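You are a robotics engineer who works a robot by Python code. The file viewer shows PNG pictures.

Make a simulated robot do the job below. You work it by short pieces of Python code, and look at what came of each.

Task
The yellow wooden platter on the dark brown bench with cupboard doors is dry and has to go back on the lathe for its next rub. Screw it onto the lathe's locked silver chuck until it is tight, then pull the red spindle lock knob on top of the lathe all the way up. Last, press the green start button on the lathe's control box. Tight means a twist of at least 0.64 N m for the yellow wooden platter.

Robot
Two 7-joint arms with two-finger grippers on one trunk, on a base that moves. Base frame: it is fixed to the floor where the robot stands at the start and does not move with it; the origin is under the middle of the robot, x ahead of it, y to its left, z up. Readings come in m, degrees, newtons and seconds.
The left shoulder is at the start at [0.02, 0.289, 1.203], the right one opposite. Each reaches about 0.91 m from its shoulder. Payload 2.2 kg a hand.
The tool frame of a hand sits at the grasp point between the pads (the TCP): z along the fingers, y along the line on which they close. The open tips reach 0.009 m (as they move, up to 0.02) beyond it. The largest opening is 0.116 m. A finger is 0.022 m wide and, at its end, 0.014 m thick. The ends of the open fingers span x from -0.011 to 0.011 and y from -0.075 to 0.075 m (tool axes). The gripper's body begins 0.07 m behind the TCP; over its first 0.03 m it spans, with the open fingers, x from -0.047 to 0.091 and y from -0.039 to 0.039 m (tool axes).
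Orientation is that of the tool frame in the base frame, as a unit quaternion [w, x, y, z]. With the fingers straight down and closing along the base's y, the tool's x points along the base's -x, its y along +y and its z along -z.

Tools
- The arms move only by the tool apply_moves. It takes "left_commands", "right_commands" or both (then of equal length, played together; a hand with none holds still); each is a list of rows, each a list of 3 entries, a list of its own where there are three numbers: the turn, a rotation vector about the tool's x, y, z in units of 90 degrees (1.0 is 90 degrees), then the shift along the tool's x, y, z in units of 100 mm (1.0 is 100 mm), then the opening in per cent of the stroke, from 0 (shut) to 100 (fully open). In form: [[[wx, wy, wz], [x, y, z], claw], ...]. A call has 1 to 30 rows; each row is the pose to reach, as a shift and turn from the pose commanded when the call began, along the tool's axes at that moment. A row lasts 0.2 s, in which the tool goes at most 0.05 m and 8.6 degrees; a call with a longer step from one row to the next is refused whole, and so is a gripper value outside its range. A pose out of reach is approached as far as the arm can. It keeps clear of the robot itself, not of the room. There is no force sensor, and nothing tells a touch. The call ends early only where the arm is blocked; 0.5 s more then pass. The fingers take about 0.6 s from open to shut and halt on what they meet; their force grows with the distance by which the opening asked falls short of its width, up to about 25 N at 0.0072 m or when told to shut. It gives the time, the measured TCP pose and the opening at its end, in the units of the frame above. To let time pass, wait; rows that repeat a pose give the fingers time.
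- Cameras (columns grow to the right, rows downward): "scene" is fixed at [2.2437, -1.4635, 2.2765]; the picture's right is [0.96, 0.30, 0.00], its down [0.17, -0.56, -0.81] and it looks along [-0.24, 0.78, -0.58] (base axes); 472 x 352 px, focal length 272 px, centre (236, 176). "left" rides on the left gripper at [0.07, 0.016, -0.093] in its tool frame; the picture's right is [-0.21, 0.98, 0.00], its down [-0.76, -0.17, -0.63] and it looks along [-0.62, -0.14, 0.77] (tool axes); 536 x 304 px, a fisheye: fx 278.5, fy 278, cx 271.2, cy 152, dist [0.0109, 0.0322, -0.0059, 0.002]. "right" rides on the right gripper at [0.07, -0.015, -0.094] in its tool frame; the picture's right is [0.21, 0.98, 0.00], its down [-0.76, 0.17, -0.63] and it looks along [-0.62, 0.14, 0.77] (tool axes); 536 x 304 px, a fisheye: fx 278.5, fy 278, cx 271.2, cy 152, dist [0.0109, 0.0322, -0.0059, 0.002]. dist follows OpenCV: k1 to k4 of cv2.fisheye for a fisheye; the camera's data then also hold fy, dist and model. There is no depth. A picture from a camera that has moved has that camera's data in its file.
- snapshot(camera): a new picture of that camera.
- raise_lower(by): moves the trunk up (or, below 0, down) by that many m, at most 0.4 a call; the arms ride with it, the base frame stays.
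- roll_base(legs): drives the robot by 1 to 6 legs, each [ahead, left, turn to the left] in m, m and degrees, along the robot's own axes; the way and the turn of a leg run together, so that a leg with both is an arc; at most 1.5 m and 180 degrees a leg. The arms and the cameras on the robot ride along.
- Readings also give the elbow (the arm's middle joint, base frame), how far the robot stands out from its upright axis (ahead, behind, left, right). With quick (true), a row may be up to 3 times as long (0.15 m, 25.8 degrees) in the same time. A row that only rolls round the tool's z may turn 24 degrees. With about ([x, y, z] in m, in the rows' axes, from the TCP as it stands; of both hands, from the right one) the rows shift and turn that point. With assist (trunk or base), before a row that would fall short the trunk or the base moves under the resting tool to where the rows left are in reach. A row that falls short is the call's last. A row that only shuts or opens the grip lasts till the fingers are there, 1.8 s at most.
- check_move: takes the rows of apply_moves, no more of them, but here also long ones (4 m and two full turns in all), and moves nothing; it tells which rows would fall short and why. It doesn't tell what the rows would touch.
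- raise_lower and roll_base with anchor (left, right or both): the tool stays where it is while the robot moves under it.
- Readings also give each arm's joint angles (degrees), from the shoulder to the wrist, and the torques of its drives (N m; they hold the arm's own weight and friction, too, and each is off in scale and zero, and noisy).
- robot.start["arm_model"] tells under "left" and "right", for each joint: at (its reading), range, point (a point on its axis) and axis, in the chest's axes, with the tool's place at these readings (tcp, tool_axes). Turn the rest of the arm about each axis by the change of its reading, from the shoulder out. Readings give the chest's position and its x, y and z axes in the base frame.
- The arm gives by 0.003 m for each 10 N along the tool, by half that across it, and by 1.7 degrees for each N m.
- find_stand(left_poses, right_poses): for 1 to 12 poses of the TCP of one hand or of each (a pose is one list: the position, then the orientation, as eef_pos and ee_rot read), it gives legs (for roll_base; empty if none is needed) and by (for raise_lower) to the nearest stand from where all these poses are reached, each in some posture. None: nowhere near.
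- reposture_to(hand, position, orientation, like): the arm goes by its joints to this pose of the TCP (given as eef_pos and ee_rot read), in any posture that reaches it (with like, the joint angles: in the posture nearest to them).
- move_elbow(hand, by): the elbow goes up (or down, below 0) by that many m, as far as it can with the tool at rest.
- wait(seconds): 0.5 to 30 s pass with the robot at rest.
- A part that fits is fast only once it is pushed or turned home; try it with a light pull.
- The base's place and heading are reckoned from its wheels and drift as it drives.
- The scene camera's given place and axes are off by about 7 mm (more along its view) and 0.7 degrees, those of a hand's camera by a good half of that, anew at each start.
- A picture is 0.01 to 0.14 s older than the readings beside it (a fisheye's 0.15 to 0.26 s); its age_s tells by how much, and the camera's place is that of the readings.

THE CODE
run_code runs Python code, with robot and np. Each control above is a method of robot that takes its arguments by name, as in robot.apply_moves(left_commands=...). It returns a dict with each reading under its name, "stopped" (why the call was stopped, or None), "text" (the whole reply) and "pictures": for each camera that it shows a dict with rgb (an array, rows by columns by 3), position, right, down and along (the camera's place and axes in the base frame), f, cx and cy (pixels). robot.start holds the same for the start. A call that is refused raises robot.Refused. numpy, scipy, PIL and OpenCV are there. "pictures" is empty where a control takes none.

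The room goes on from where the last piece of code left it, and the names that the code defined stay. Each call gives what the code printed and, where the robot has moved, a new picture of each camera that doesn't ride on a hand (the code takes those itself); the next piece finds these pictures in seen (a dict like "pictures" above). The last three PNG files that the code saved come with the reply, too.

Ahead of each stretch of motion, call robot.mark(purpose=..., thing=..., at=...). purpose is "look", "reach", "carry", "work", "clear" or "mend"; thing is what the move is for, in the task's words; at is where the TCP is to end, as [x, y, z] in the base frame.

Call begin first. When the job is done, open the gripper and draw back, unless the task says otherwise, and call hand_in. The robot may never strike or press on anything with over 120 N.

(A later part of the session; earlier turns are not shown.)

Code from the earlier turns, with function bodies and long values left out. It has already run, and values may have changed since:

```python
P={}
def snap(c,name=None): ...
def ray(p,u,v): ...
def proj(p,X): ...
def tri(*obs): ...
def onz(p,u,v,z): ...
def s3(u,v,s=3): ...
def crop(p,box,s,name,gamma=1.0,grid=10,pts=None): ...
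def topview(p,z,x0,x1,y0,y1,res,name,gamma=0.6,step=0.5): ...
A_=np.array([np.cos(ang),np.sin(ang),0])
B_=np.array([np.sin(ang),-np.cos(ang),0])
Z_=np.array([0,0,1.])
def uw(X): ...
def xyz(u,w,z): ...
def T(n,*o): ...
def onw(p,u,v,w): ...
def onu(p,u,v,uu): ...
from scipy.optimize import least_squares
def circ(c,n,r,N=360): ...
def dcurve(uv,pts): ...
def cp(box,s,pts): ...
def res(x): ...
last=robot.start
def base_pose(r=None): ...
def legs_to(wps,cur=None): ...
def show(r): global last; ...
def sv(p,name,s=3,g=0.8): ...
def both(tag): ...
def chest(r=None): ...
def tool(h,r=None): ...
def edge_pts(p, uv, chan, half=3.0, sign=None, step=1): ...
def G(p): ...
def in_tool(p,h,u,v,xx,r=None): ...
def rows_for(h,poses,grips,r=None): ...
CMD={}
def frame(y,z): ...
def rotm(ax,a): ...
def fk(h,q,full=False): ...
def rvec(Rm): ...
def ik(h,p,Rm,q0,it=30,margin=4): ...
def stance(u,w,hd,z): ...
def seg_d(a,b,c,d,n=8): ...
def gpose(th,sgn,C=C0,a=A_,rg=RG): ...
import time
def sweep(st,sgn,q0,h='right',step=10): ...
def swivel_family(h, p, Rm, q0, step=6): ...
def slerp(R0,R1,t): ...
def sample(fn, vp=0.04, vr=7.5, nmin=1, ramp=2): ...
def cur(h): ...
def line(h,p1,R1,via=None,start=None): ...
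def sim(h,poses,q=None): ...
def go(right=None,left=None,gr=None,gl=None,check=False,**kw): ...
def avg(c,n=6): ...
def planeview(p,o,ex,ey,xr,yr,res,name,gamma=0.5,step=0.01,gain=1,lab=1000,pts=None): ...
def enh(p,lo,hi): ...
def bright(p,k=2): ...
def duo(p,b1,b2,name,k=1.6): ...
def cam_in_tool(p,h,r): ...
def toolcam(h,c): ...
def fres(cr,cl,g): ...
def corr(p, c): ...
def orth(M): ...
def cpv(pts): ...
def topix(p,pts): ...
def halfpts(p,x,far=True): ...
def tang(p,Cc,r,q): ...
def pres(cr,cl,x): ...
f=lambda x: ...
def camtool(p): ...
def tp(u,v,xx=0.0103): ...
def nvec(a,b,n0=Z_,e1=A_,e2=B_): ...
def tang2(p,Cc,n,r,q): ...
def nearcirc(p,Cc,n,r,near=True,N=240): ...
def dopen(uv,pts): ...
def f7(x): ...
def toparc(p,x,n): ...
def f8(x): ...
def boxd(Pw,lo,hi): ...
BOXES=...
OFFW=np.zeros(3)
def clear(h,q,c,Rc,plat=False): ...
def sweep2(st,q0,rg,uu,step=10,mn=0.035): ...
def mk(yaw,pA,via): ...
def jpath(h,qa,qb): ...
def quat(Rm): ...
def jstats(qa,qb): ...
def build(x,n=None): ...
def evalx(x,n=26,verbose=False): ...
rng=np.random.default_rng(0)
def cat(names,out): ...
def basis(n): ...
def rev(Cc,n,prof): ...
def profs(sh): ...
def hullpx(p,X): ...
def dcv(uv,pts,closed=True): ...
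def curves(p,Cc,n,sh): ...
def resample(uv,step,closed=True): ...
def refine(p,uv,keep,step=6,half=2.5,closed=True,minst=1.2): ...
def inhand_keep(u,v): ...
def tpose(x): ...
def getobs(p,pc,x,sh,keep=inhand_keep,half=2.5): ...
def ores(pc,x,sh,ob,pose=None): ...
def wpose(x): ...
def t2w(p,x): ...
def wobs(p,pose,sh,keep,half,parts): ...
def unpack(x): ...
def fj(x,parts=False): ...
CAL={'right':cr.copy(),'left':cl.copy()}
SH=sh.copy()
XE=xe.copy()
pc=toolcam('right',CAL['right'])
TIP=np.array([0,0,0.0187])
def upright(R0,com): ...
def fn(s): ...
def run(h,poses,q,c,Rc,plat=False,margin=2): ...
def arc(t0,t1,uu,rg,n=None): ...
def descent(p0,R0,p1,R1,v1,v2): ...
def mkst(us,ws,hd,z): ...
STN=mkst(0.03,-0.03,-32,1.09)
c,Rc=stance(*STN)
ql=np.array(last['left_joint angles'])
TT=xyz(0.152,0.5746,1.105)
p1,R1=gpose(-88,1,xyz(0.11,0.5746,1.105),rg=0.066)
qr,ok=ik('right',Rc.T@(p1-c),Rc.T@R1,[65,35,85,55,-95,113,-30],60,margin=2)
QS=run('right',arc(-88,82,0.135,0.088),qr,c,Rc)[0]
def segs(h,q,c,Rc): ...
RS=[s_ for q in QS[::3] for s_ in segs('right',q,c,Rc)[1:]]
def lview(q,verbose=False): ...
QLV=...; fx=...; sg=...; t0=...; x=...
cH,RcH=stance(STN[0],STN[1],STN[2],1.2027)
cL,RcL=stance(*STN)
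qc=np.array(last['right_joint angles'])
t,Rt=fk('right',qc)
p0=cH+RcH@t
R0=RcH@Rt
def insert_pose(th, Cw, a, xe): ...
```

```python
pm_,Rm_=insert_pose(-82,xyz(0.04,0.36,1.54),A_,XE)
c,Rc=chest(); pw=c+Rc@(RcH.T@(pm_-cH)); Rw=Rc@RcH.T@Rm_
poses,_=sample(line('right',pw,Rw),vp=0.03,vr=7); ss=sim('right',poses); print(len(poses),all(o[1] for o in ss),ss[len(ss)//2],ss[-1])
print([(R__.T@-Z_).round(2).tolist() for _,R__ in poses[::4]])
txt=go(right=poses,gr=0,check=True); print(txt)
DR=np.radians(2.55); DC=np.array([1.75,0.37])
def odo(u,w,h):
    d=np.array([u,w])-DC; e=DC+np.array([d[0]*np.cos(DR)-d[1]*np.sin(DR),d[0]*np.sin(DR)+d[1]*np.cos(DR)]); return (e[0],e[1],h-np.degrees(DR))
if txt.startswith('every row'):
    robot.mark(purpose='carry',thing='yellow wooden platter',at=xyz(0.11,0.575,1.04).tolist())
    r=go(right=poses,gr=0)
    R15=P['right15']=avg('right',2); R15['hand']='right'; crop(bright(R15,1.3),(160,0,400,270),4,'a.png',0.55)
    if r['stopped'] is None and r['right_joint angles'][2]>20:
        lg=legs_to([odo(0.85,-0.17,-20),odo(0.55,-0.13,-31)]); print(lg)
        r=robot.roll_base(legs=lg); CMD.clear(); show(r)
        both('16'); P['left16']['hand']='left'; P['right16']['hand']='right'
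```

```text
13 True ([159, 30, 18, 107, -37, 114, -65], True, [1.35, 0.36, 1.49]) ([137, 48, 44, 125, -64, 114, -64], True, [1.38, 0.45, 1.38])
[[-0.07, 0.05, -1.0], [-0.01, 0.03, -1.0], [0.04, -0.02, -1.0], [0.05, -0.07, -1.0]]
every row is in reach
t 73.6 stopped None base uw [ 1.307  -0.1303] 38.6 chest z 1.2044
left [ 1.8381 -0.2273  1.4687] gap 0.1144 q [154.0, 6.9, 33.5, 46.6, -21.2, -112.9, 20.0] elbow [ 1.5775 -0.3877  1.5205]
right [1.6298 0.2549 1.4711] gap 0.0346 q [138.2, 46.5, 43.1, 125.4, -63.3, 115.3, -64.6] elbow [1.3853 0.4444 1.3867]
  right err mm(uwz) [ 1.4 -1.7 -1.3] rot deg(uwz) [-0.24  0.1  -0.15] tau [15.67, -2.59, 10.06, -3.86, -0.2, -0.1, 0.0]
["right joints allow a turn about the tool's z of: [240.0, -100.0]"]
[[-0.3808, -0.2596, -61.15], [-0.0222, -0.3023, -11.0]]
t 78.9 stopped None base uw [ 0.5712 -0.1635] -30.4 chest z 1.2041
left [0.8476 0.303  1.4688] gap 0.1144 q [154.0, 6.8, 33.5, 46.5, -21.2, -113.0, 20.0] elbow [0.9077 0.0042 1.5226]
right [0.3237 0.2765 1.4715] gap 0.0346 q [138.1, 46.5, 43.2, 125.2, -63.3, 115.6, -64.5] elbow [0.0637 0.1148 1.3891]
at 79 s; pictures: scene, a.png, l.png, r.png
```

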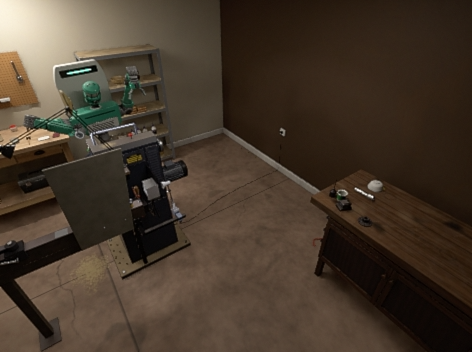

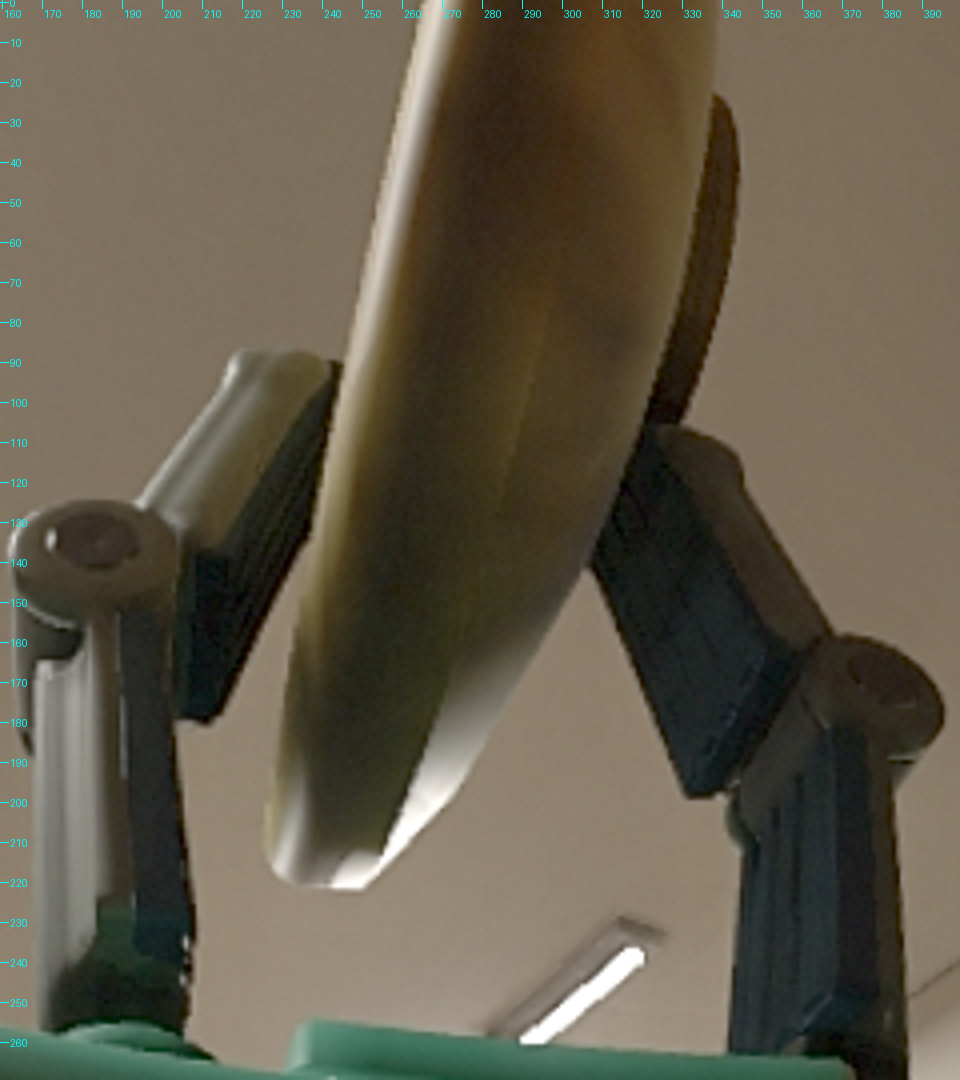

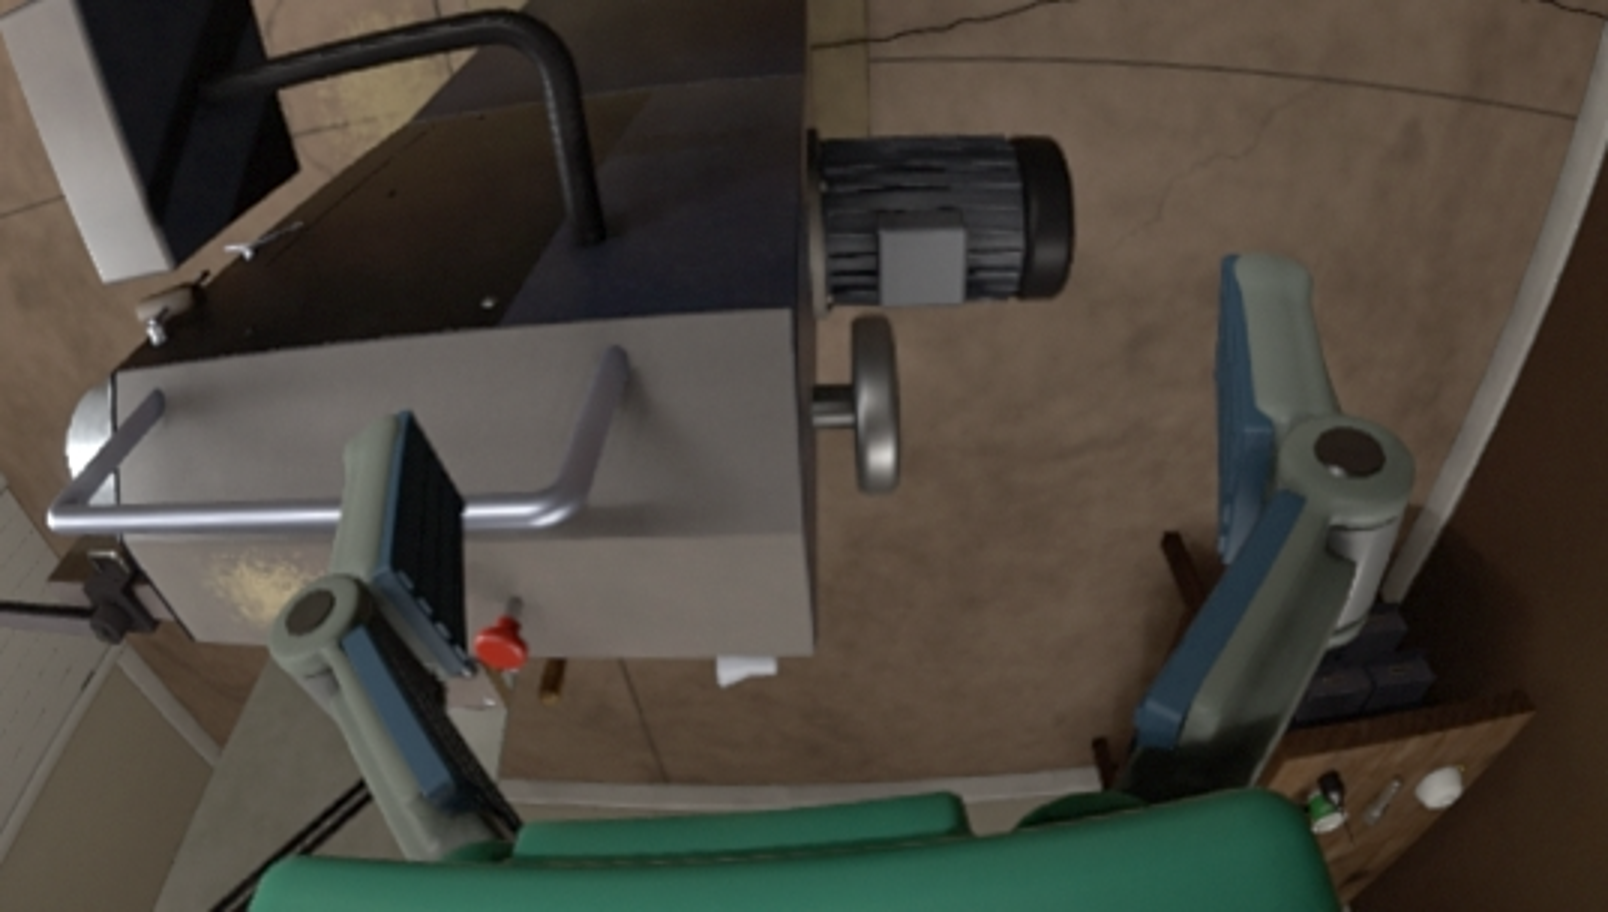

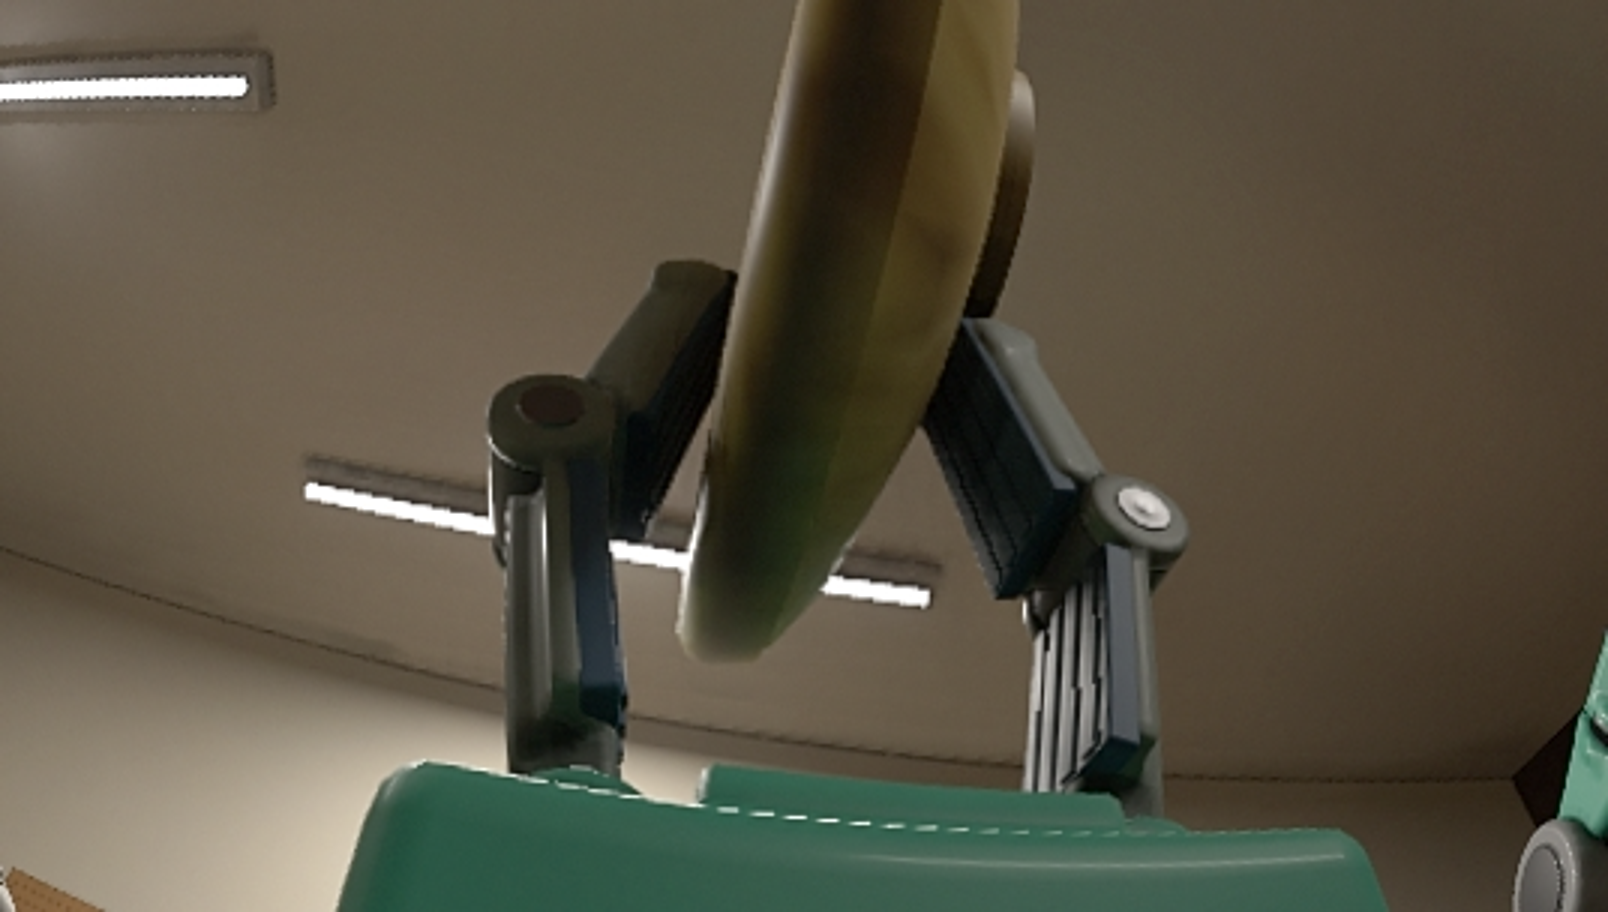

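```python
for k in ('left0','right0','left1','right1'): P[k]['hand']=k[:-1]
L0c,R0c=corr(P['left0'],CAL['left']),corr(P['right0'],CAL['right']); L1c,R1c=corr(P['left1'],CAL['left']),corr(P['right1'],CAL['right'])
LM={}
LM['boxf']=uw(T('boxf',(L0c,165.5,64),(R0c,385,101))); LM['boxb']=uw(T('boxb',(L0c,205.5,80),(R0c,400,130)))
LM['headc']=uw(T('headc',(L0c,147,97),(R0c,354,124))); LM['knob']=uw(T('knob',(L0c,*s3(822,745)),(R1c,106,224.5),(L1c,*s3(158,712))))
LM['headr']=uw(T('headr',(L0c,*s3(1137,553)),(R1c,*s3(686,657)))); LM['bolt']=uw(T('bolt',(L0c,*s3(912,437)),(R1c,*s3(562,443)),(L1c,*s3(265,502))))
LM['far']=uw(onz(L0c,*s3(997,782),1.245))
L16=corr(P['left16'],CAL['left'])
ob={'boxf':(105,282),'boxb':(172,268),'headc':(117,370),'knob':(499,650),'headr':(790,309),'bolt':(488,302),'far':(812,655)}
def l2o(x,l): a=np.radians(52.7+x[2]); return np.array([x[0],x[1],0])+l[0]*np.array([np.cos(a),np.sin(a),0])+l[1]*np.array([np.sin(a),-np.cos(a),0])+l[2]*Z_
s=least_squares(lambda x:np.concatenate([proj(L16,l2o(x,LM[k]))[0]-s3(*ob[k]) for k in ob]),[0,0,-2.5],x_scale=[.01,.01,1],loss='soft_l1'); print(s.x,s.fun.round(1))
def setframe(x):
    global A_,B_,O_,HD0,OFFW
    a=np.radians(52.7+x[2]); A_=np.array([np.cos(a),np.sin(a),0]); B_=np.array([np.sin(a),-np.cos(a),0]); O_=np.array([x[0],x[1],0]); HD0=x[2]; OFFW=O_
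FR=s.x.copy(); setframe(FR)
def W(u,w,z): return O_+xyz(u,w,z)
def LW(X): return uw(np.array(X)-O_)
LAMP=[(xyz(-0.125,0.53,1.37),xyz(-0.10,0.54,1.41),0.065),(xyz(-0.11,0.53,1.42),xyz(0.28,0.70,1.61),0.02)]
b=base_pose(); print('base',LW([b[0],b[1],0]),b[2]-HD0,'target',STN)
```

```text
boxf [0.5344 0.0362 1.1499] uw [0.3526 0.4032 1.1499] [0.0012, 0.0012]
boxb [0.5805 0.0919 1.1497] uw [0.4249 0.4061 1.1497] [0.0009, 0.0009]
headc [ 0.5755 -0.01    1.1724] uw [0.3408 0.4639 1.1724] [0.0008, 0.0008]
knob [0.8734 0.1416 1.2875] uw [0.6419 0.609  1.2875] [0.001, 0.0014, 0.0011]
headr [0.8828 0.3743 1.1619] uw [0.8327 0.4754 1.1619] [0.0011, 0.0011]
bolt [0.7575 0.2261 1.1415] uw [0.6389 0.4656 1.1415] [0.001, 0.0011, 0.0007]
[-0.03406702  0.04812315 -2.3299964 ] [-0.8 -0.5  1.   0.1 -2.1  1.  -2.9  0.5  6.5 -0.1 -1.1  0.4  2.4  0.1]
base [ 0.5487 -0.1296  0.    ] -28.07000359684164 target (np.float64(0.31628650837619926), np.float64(-0.07262669494300963), -32, 1.09)
at 79 s; pictures: none, as the robot has not moved
```

```python
def legs_to(wps,cur=None):
    cur=base_pose() if cur is None else np.array(cur,float); out=[]
    for (u,w,h) in wps:
        h=h+HD0; X=W(u,w,0)[:2]; d=X-cur[:2]; dh=h-cur[2]; th=np.radians(dh); m=np.radians(cur[2])+th/2
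        k=1 if abs(th)<1e-6 else (th/2)/np.sin(th/2)
        out.append([round(float(k*(d[0]*np.cos(m)+d[1]*np.sin(m))),4),round(float(k*(-d[0]*np.sin(m)+d[1]*np.cos(m))),4),round(float(dh),2)])
        cur=np.array([X[0],X[1],h])
    return out
def show(r):
    global last; last=r
    b=base_pose(r); print('t',r['t'],'stopped',r['stopped'],'base',LW([b[0],b[1],0])[:2],round(b[2]-HD0,1),'chest z',r['chest position'][2])
    for h in('left','right'): print(h,LW(r[h+'_eef_pos']),'gap',r[h+'_finger_gap'],'q',r[h+'_joint angles'],'elbow',LW(r[h+'_elbow']))
robot.mark(purpose='carry',thing='yellow wooden platter',at=W(0.11,0.575,1.04).tolist())
lg=legs_to([(0.31,-0.068,-32)]); print(lg)
r=robot.roll_base(legs=lg); CMD.clear(); show(r)
P['left17']=avg('left',2); P['left17']['hand']='left'; sv(P['left17'],'l.png')
if r['stopped'] is None and LW(r['left_eef_pos'])[1]<0.41:
    r=robot.raise_lower(by=-0.12); CMD.clear(); show(r)
    P['left18']=avg('left',2); P['left18']['hand']='left'; sv(P['left18'],'a.png')
    P['right18']=avg('right',2); P['right18']['hand']='right'; sv(P['right18'],'r.png')
```

```text
[[0.0309, -0.2446, -3.93]]
t 81.4 stopped None base [ 0.3122 -0.0663] -32.1 chest z 1.2041
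left [0.5745 0.4015 1.4696] gap 0.1144 q [154.0, 6.7, 33.5, 46.6, -21.1, -112.9, 20.1] elbow [0.6431 0.1043 1.5209]
right [0.052  0.3645 1.472 ] gap 0.0346 q [138.1, 46.7, 43.2, 125.2, -63.3, 115.5, -64.4] elbow [-0.2068  0.1932  1.3875]
t 83.4 stopped None base [ 0.3122 -0.0662] -32.1 chest z 1.0868
left [0.5748 0.3997 1.3502] gap 0.1144 q [154.1, 6.9, 33.5, 46.9, -21.0, -112.6, 20.2] elbow [0.6424 0.1026 1.402 ]
right [0.0547 0.3639 1.3523] gap 0.0346 q [138.0, 46.7, 43.2, 125.2, -63.4, 115.6, -64.4] elbow [-0.2029  0.1915  1.2677]
at 83 s; pictures: scene, l.png, a.png, r.png
```

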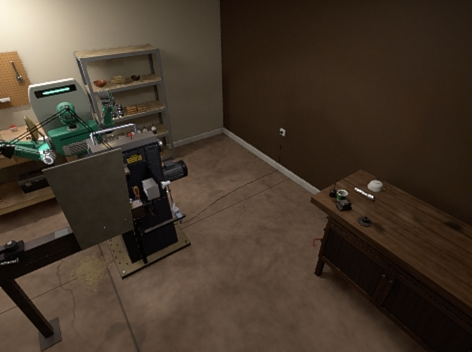

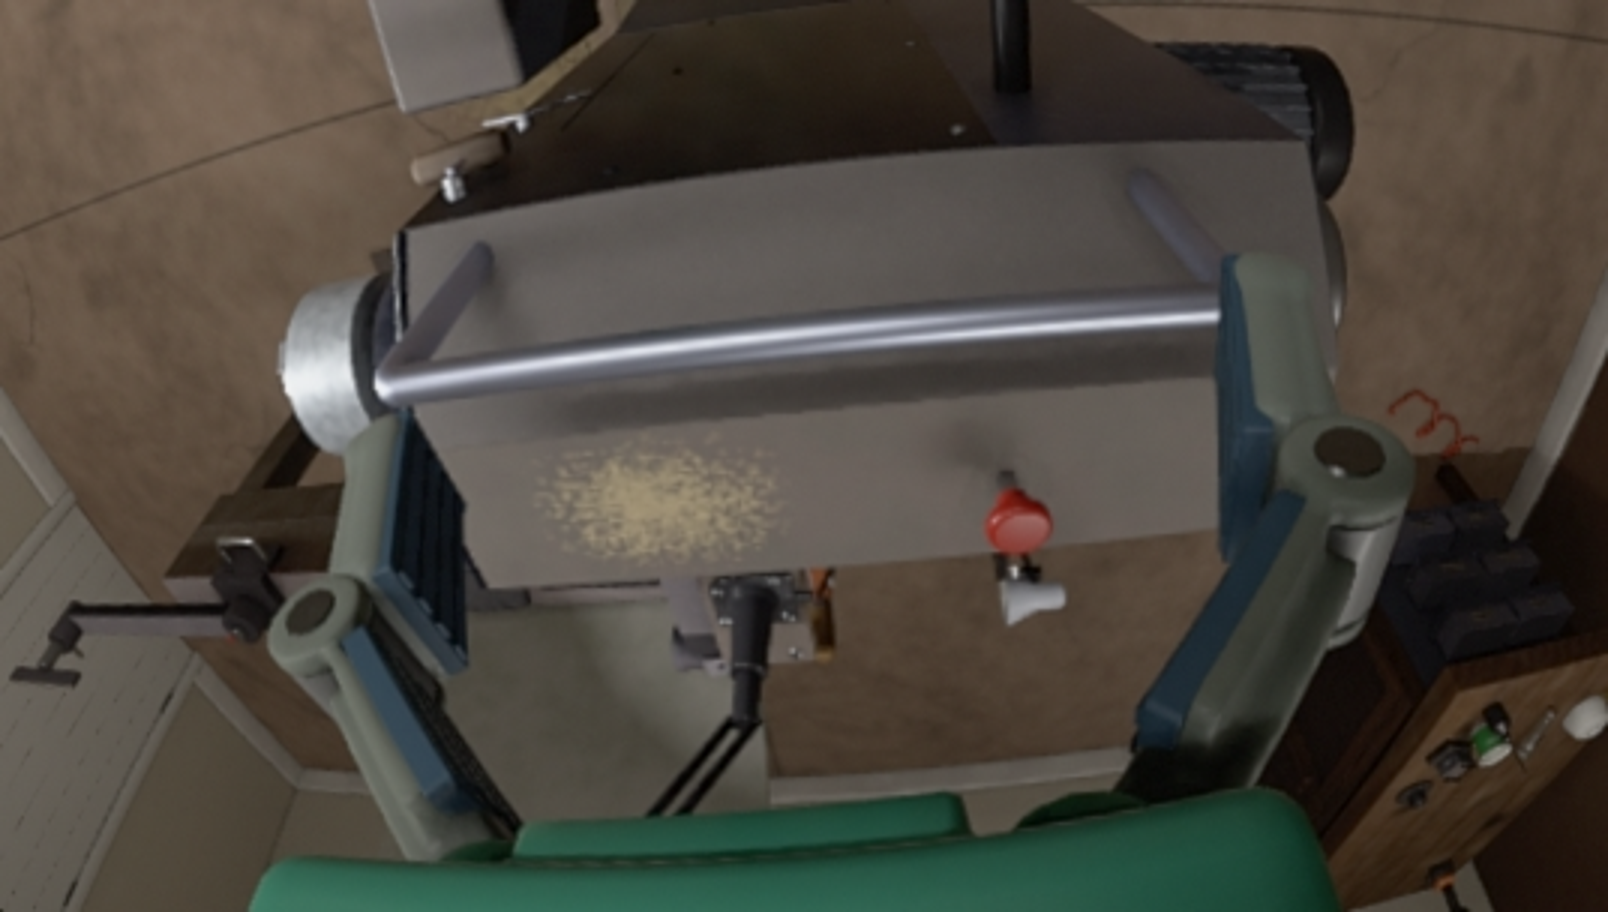

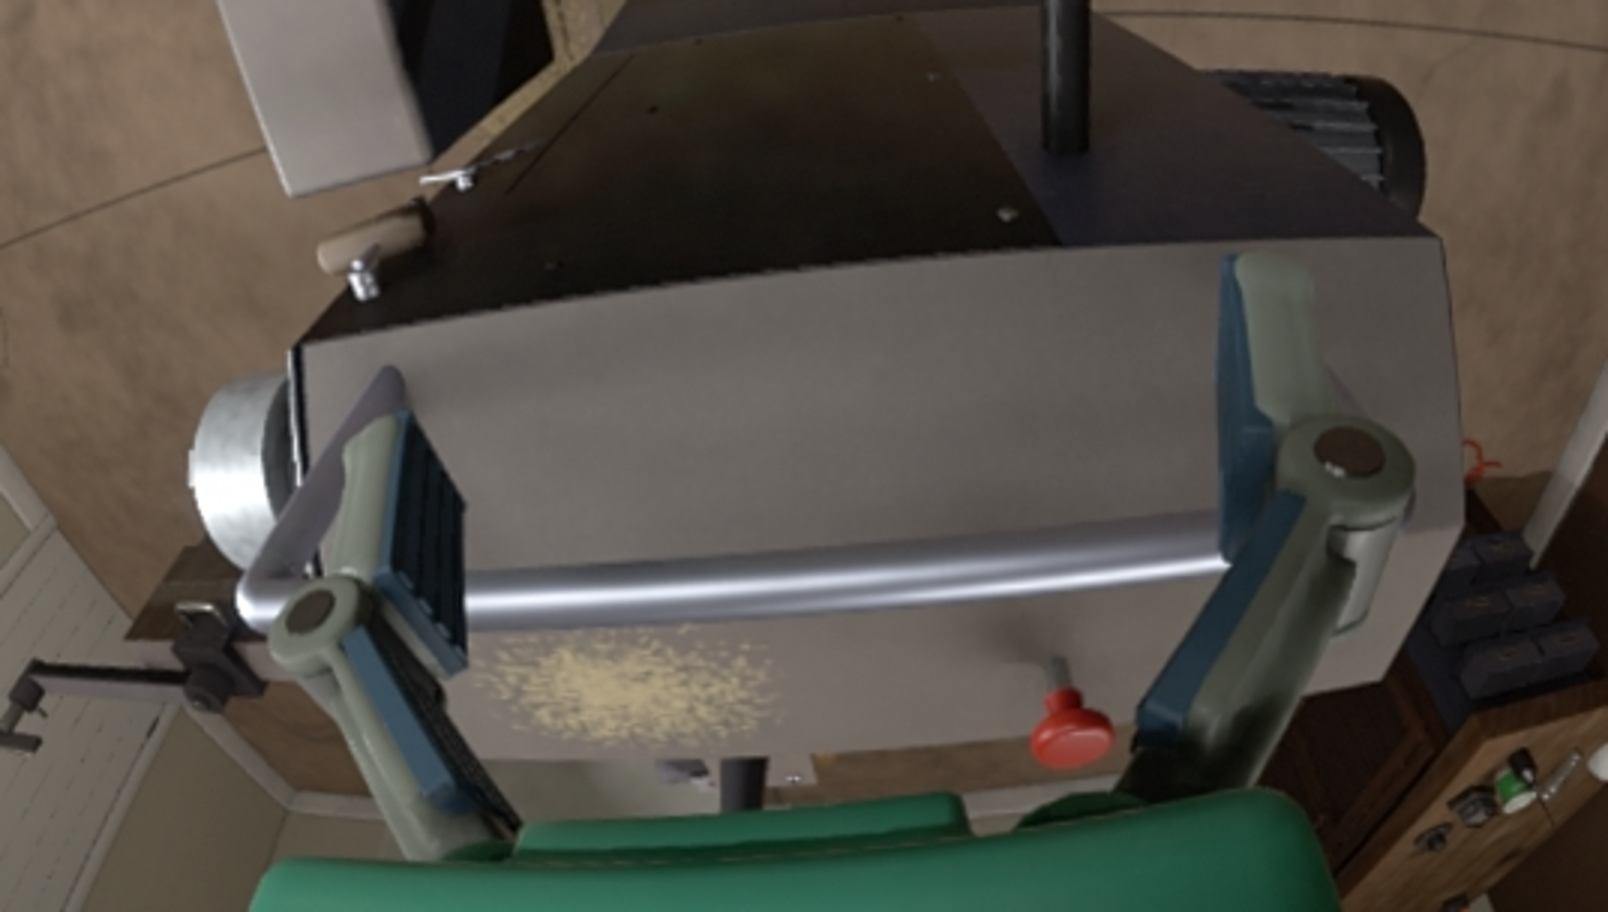

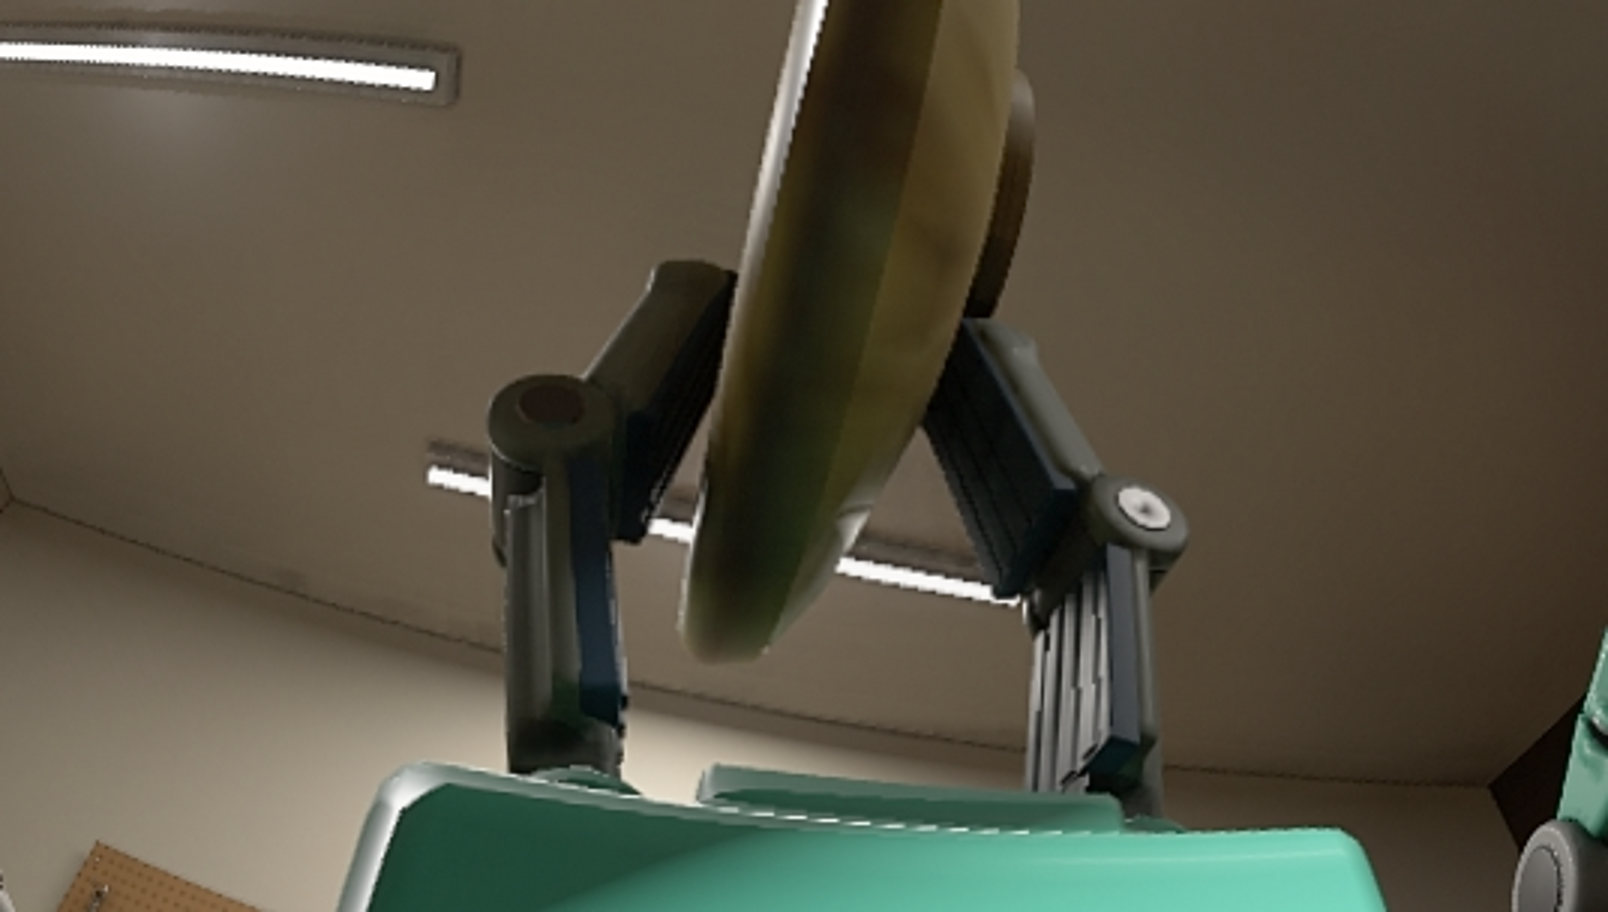

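```python
L17,L18=corr(P['left17'],CAL['left']),corr(P['left18'],CAL['left'])
o17={'boxf':(403,113),'boxb':(522,86),'headc':(405,232),'knob':(1020,530),'bolt':(957,129),'headr':(1306,141)}
o18={'boxf':(289,197),'boxb':(431,162),'headc':(300,346),'knob':(1074,744),'bolt':(1007,214),'headr':(1440,238)}
for k in o17: X,e=tri((L17,*s3(*o17[k])),(L18,*s3(*o18[k]))); print(k,LW(X),LM[k],e)
ks=['boxf','boxb','headc','knob','bolt']
s=least_squares(lambda x:np.concatenate([proj(L17,l2o(x,LM[k])+x[3]*Z_)[0]-s3(*o17[k]) for k in ks]+[proj(L18,l2o(x,LM[k])+x[3]*Z_)[0]-s3(*o18[k]) for k in ks]),np.r_[FR,0],x_scale=[.01,.01,1,.01],loss='soft_l1'); print(s.x,s.fun.round(1))
FR=s.x[:3].copy(); setframe(FR)
# direction of the long edges
def edgedir(p,a,b,z=None):
    n=np.cross(ray(p,*a)[1],ray(p,*b)[1]); d=np.cross(n,Z_); d/=np.linalg.norm(d); d*=np.sign(d@A_); return np.degrees(np.arctan2(d[1],d[0]))-52.7
print(HD0,edgedir(L17,s3(405,232),s3(1306,141)),edgedir(L18,s3(300,346),s3(1440,238)),edgedir(L17,s3(490,587),s3(1215,527)),edgedir(L18,s3(470,757),s3(1384,680)))
print('start',edgedir(L0c,(147,97),s3(1137,553)))
def fit_hand(p,x0,halves=(5,3,2),show_=None):
    x=np.array(x0,float)
    for hf in halves:
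        ob=getobs(p,pc,x,SH,half=hf)
        s=least_squares(lambda x:np.r_[ores(pc,x,SH,ob)/0.6,tipres(x)/0.5],x,loss='cauchy',f_scale=1.5); x=s.x
    if show_:
        cv=curves(pc,*tpose(x),SH); crop(bright(p,1.6),(200,0,380,240),5,show_,0.55,pts=np.concatenate([resample(cv[k],5,k!='crease')[0] for k in cv]))
    return x,{k:len(v) for k,v in ob.items()},np.median(np.abs(s.fun))*0.6
def tipres(x):
    Cc,n=tpose(x); return np.array([((np.array([0,-0.0173,0.0187])-Cc)@n)*1000])
x,nn,e=fit_hand(P['right18'],XE+[2,-1,0,-1.5,0],show_='a.png'); print(x.round(1),nn,e,tipres(x)); XH=x.copy()
```

```text
boxf [0.3483 0.4064 1.1381] [0.3526 0.4032 1.1499] [0.0007, 0.0007]
boxb [0.4178 0.4094 1.1313] [0.4249 0.4061 1.1497] [0.0006, 0.0006]
headc [0.3363 0.4685 1.1593] [0.3408 0.4639 1.1724] [0.0008, 0.0008]
knob [0.6492 0.6195 1.2794] [0.6419 0.609  1.2875] [0.0015, 0.0015]
bolt [0.6446 0.4675 1.1322] [0.6389 0.4656 1.1415] [0.002, 0.002]
headr [0.8267 0.4677 1.1727] [0.8327 0.4754 1.1619] [0.0013, 0.0013]
[-3.17668693e-02  4.59930344e-02 -1.84976171e+00 -5.58943874e-04] [ 0.2 -1.2  1.7 -1.1 -0.  -0.4  0.7 -2.8  0.6 -1.4 -0.5  0.5  1.   0.9
 -0.6  1.8 -0.9  0.4 -1.7  0.6]
-1.849761708657361 -2.837790713078604 -2.9650060690765514 -3.063885666042083 -3.1901508799210774
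start -0.4447866658167072
[  9.2 -16.2  64.9   1.3  -0.3] {'body': 41, 'foot': 20, 'crease': 20} 0.2613862774846753 [0.10747672]
at 83 s; pictures: a.png
```

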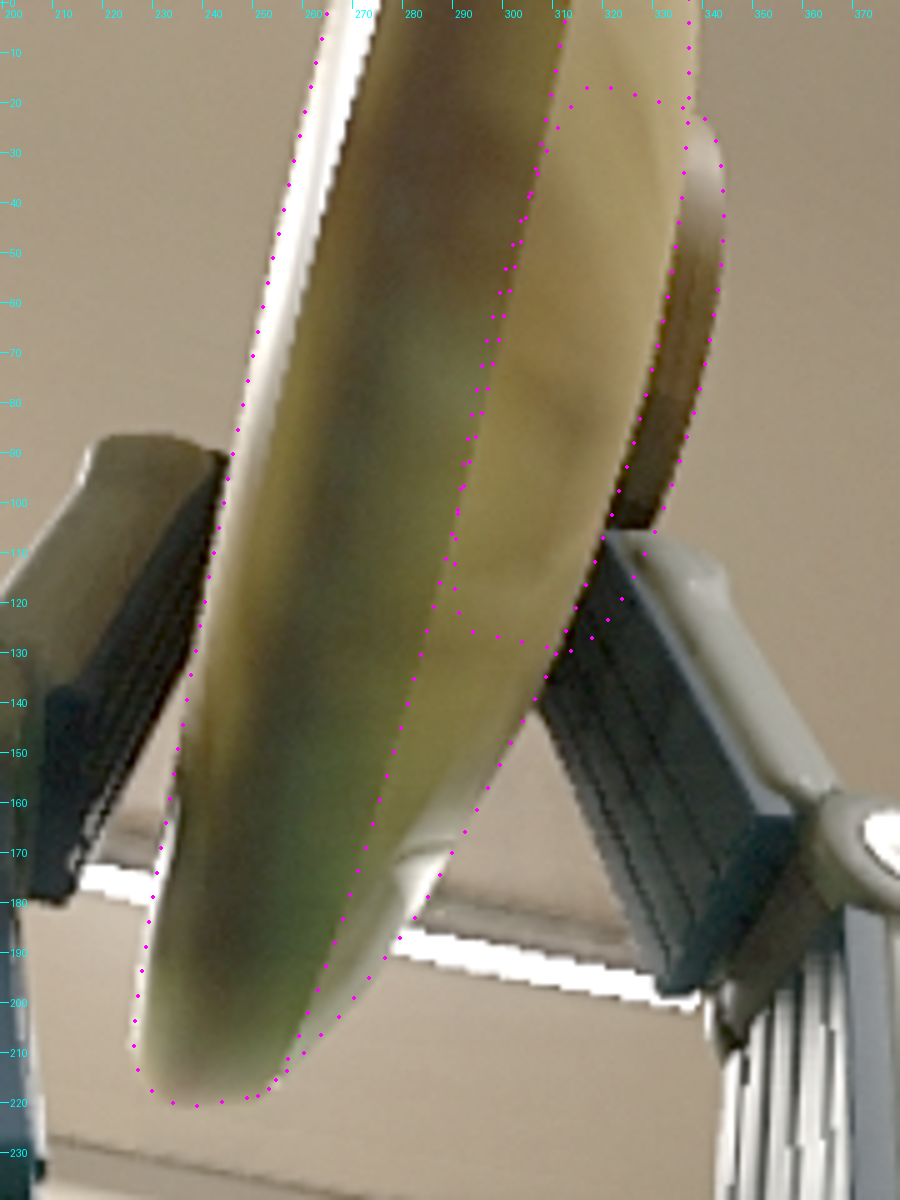

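```python
c,Rc=chest(); TIPW=W(0.152,0.5746,1.105)
# keep the chuck where the landmarks put it, take the direction from the long edges
a=np.radians(52.7-2.95); A_=np.array([np.cos(a),np.sin(a),0]); B_=np.array([np.sin(a),-np.cos(a),0]); HD0=-2.95
O_=TIPW-xyz(0.152,0.5746,1.105); OFFW=O_; LAMP=[(xyz(-0.125,0.53,1.37),xyz(-0.10,0.54,1.41),0.065),(xyz(-0.11,0.53,1.42),xyz(0.28,0.70,1.61),0.02)]
q0=np.array(last['right_joint angles']); p0,R0=cur('right')
fam=swivel_family('right',Rc.T@(p0-c),Rc.T@R0,q0,step=10)
for q in fam[::2]: print(q.round(),LW(c+Rc@fk('right',q,True)[2][3]))
for th in (-82,-88):
  pe,Re=insert_pose(th,W(0.078,0.5746,1.105),A_,XH)
  for zt in (1.27,1.15,1.08):
    q=min(fam,key=lambda q:abs((c+Rc@fk('right',q,True)[2][3])[2]-zt))
    ps,_=sample(line('right',pe,Re,via=W(0.055,0.39,1.06)),vp=0.022,ramp=3); q2,ok,mc,mj=run('right',ps,q,c,Rc,True,margin=1); print(th,zt,len(ps),ok,mc,mj,q2[:,5].round()[::3],q2[-1].round(),uw(Re[:,2]))
```

```text
[ 59.  45. 139. 124. -91.  61. -76.] [-0.2034  0.2467  0.9672]
[ 69.  51. 126. 124. -87.  70. -76.] [-0.2279  0.2427  1.014 ]
[ 80.  55. 112. 124. -83.  78. -75.] [-0.242   0.2378  1.0573]
[ 92.  57.  98. 124. -80.  86. -74.] [-0.2489  0.2325  1.0977]
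[104.  57.  84. 124. -77.  93. -73.] [-0.2501  0.2266  1.1367]
[115.  55.  70. 124. -73.  99. -71.] [-0.2459  0.2199  1.1765]
[127.  52.  57. 124. -69. 107. -68.] [-0.235   0.2119  1.2188]
-82 1.27 22 True [0.084 0.076 0.24 ] 8 [112. 114. 114. 114. 114. 114. 114. 114.] [  68.   22.   88.   50. -101.  114.  -36.] [-0.0229 -0.0594  0.998 ]
-82 1.15 22 True [0.084 0.076 0.241] 8 [ 96. 101. 107. 112. 114. 114. 114. 114.] [  68.   22.   88.   50. -101.  114.  -36.] [-0.0229 -0.0594  0.998 ]
-82 1.08 22 True [0.084 0.076 0.241] 8 [ 83.  87.  92.  98. 103. 108. 111. 112.] [  66.   22.   93.   50. -105.  112.  -36.] [-0.0229 -0.0594  0.998 ]
-88 1.27 22 True [0.084 0.076 0.24 ] 9 [112. 114. 114. 114. 114. 114. 114. 114.] [  63.   14.  108.   35. -117.  114.  -27.] [-0.0229 -0.1634  0.9863]
-88 1.15 22 True [0.084 0.076 0.241] 9 [ 96. 101. 107. 114. 114. 114. 114. 114.] [  63.   14.  108.   35. -117.  114.  -27.] [-0.0229 -0.1634  0.9863]
-88 1.08 22 True [0.084 0.076 0.241] 9 [ 83.  87.  93.  99. 105. 110. 114. 114.] [  63.   14.  108.   35. -117.  114.  -27.] [-0.0229 -0.1634  0.9863]
at 83 s; pictures: none, as the robot has not moved
```

```python
cS,RcS=xyz(STN[0],STN[1],STN[3]),None
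# left viewing pose from the planned stand, in lathe coordinates
a0=np.radians(52.7); A0=np.array([np.cos(a0),np.sin(a0),0]); B0=np.array([np.sin(a0),-np.cos(a0),0]); M0=np.stack([A0,B0,Z_]); M1=np.stack([A_,B_,Z_])
cS=STN[0]*A0+STN[1]*B0+STN[3]*Z_; RcS=rotm(Z_,np.radians(STN[2])); t,Rt=fk('left',QLV); lv=M0@(cS+RcS@t); pLV=W(*lv); RLV=M1.T@M0@RcS@Rt; print(lv)
robot.mark(purpose='carry',thing='yellow wooden platter',at=insert_pose(-84,W(0.076,0.5746,1.105),A_,XH)[0].tolist())
r=robot.move_elbow(hand='right',by=-0.22); CMD.clear(); show(r)
c,Rc=chest(); pe,Re=insert_pose(-84,W(0.076,0.5746,1.105),A_,XH)
pr,tt=sample(line('right',pe,Re,via=W(0.055,0.39,1.06)),vp=0.02,ramp=3); n=len(pr)
fl=line('left',pLV,RLV,via=W(0.40,0.35,1.35)); pl=[fl(t) for t in tt]
q2,ok,mc,mj=run('right',pr,np.array(last['right_joint angles']),c,Rc,True,margin=1); print(n,ok,mc,q2[-1].round())
q3,ok3,mc3,mj=run('left',pl,np.array(last['left_joint angles']),c,Rc,False,margin=1); print(ok3,mc3,q3[::5].round(),q3[-1].round())
gl=np.maximum(65,100-7*np.arange(1,n+1)); txt=go(right=pr,left=pl,gr=0,gl=gl,check=True); print(txt)
```

```text
[0.28913197 0.36488146 1.29750351]
t 85.7 stopped None base [ 0.3006 -0.0697] -31.4 chest z 1.0847
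left [0.5701 0.3944 1.3491] gap 0.1144 q [153.9, 6.8, 33.6, 46.5, -21.1, -112.9, 20.1] elbow [0.6361 0.0971 1.4021]
right [0.0473 0.3628 1.3508] gap 0.0346 q [76.9, 54.3, 116.7, 125.1, -83.5, 75.8, -76.0] elbow [-0.2383  0.2384  1.0445]
24 True [0.084 0.078 0.239] [  63.   20.  103.   47. -113.  110.  -33.]
True [0.321 0.068 0.127] [[ 153.    7.   34.   46.  -21. -113.   20.]
 [ 157.    6.   36.   53.  -15. -107.   29.]
 [ 161.    5.   39.   60.   -9.  -97.   39.]
 [ 164.    4.   41.   68.   -3.  -83.   48.]
 [ 166.    1.   43.   76.    1.  -66.   55.]] [166.   0.  44.  78.   3. -61.  57.]
every row is in reach
at 86 s; pictures: scene
```

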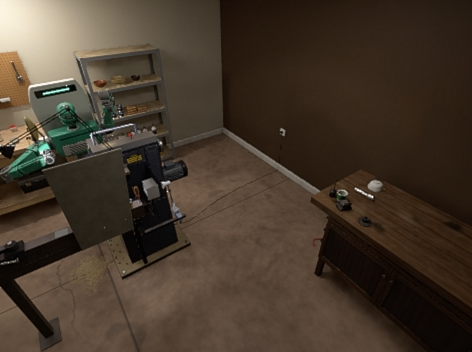

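```python
def go(right=None,left=None,gr=None,gl=None,check=False,**kw):
    if right is not None: kw['right_commands']=rows_for('right',right,gr)
    if left is not None: kw['left_commands']=rows_for('left',left,gl)
    if check: return robot.check_move(**kw)['text']
    r=robot.apply_moves(**kw)
    if right is not None: CMD['right']=right[-1]
    if left is not None: CMD['left']=left[-1]
    show(r); report(r)
    ex=[l for l in r['text'].split('\n') if not any(l.startswith(k) for k in('t:','left_','right_','trunk','robot x','stands','chest'))]
    if ex: print(ex)
    return r
def report(r):
    for h in CMD:
        p,Rm=tool(h,r); print(' ',h,'err mm(uwz)',(uw(p-CMD[h][0])*1000).round(1),'rot deg(uwz)',uw(np.degrees(rvec(Rm@CMD[h][1].T))).round(2),'tau',r[h+'_joint torques'])
def pics(tag,n=4):
    for h in('left','right'): P[h+tag]=avg(h,n); P[h+tag]['hand']=h
    return P['left'+tag],P['right'+tag]
r=go(right=pr,left=pl,gr=0,gl=gl); r=robot.wait(seconds=0.5); show(r); report(r)
L19,R19=pics('19'); sv(L19,'l.png',3,0.7); sv(R19,'r.png',3,0.6)
```

```text
t 91.5 stopped None base [ 0.3006 -0.0697] -31.4 chest z 1.0842
left [0.2902 0.3619 1.2981] gap 0.0735 q [165.8, 1.6, 45.9, 79.2, 0.0, -61.1, 59.2] elbow [0.5872 0.0297 1.4333]
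right [0.0933 0.5745 1.0423] gap 0.0346 q [63.3, 20.9, 103.0, 48.0, -113.1, 109.8, -33.0] elbow [-0.0526  0.3039  0.9347]
  right err mm(uwz) [-0.4  3.1  2.4] rot deg(uwz) [-0.18 -0.23  0.08] tau [26.13, 1.12, 7.76, 3.16, 0.04, -0.19, 0.01]
  left err mm(uwz) [ 1.1 -2.9  0.6] rot deg(uwz) [-0.    0.29  0.14] tau [16.18, 6.07, 1.33, -7.56, 0.36, 0.73, -0.16]
["left joints allow a turn about the tool's z of: [270.0, -120.0]", "right joints allow a turn about the tool's z of: [200.0, -140.0]"]
t 92.0 stopped None base [ 0.3006 -0.0697] -31.4 chest z 1.0832
left [0.2902 0.3622 1.2978] gap 0.0735 q [165.8, 1.6, 45.9, 79.1, 0.0, -61.1, 59.2] elbow [0.5872 0.0297 1.4333]
right [0.0933 0.5748 1.0422] gap 0.0346 q [63.3, 20.9, 103.0, 47.9, -113.1, 109.8, -33.0] elbow [-0.0526  0.3039  0.9347]
  right err mm(uwz) [-0.3  3.3  2.3] rot deg(uwz) [-0.4  -0.16  0.19] tau [25.8, 1.19, 8.04, 3.09, 0.11, -0.13, 0.07]
  left err mm(uwz) [ 1.1 -2.7  0.3] rot deg(uwz) [0.05 0.38 0.14] tau [15.52, 5.4, 1.11, -7.55, 0.4, 0.6, -0.14]
at 92 s; pictures: scene, l.png, r.png
```

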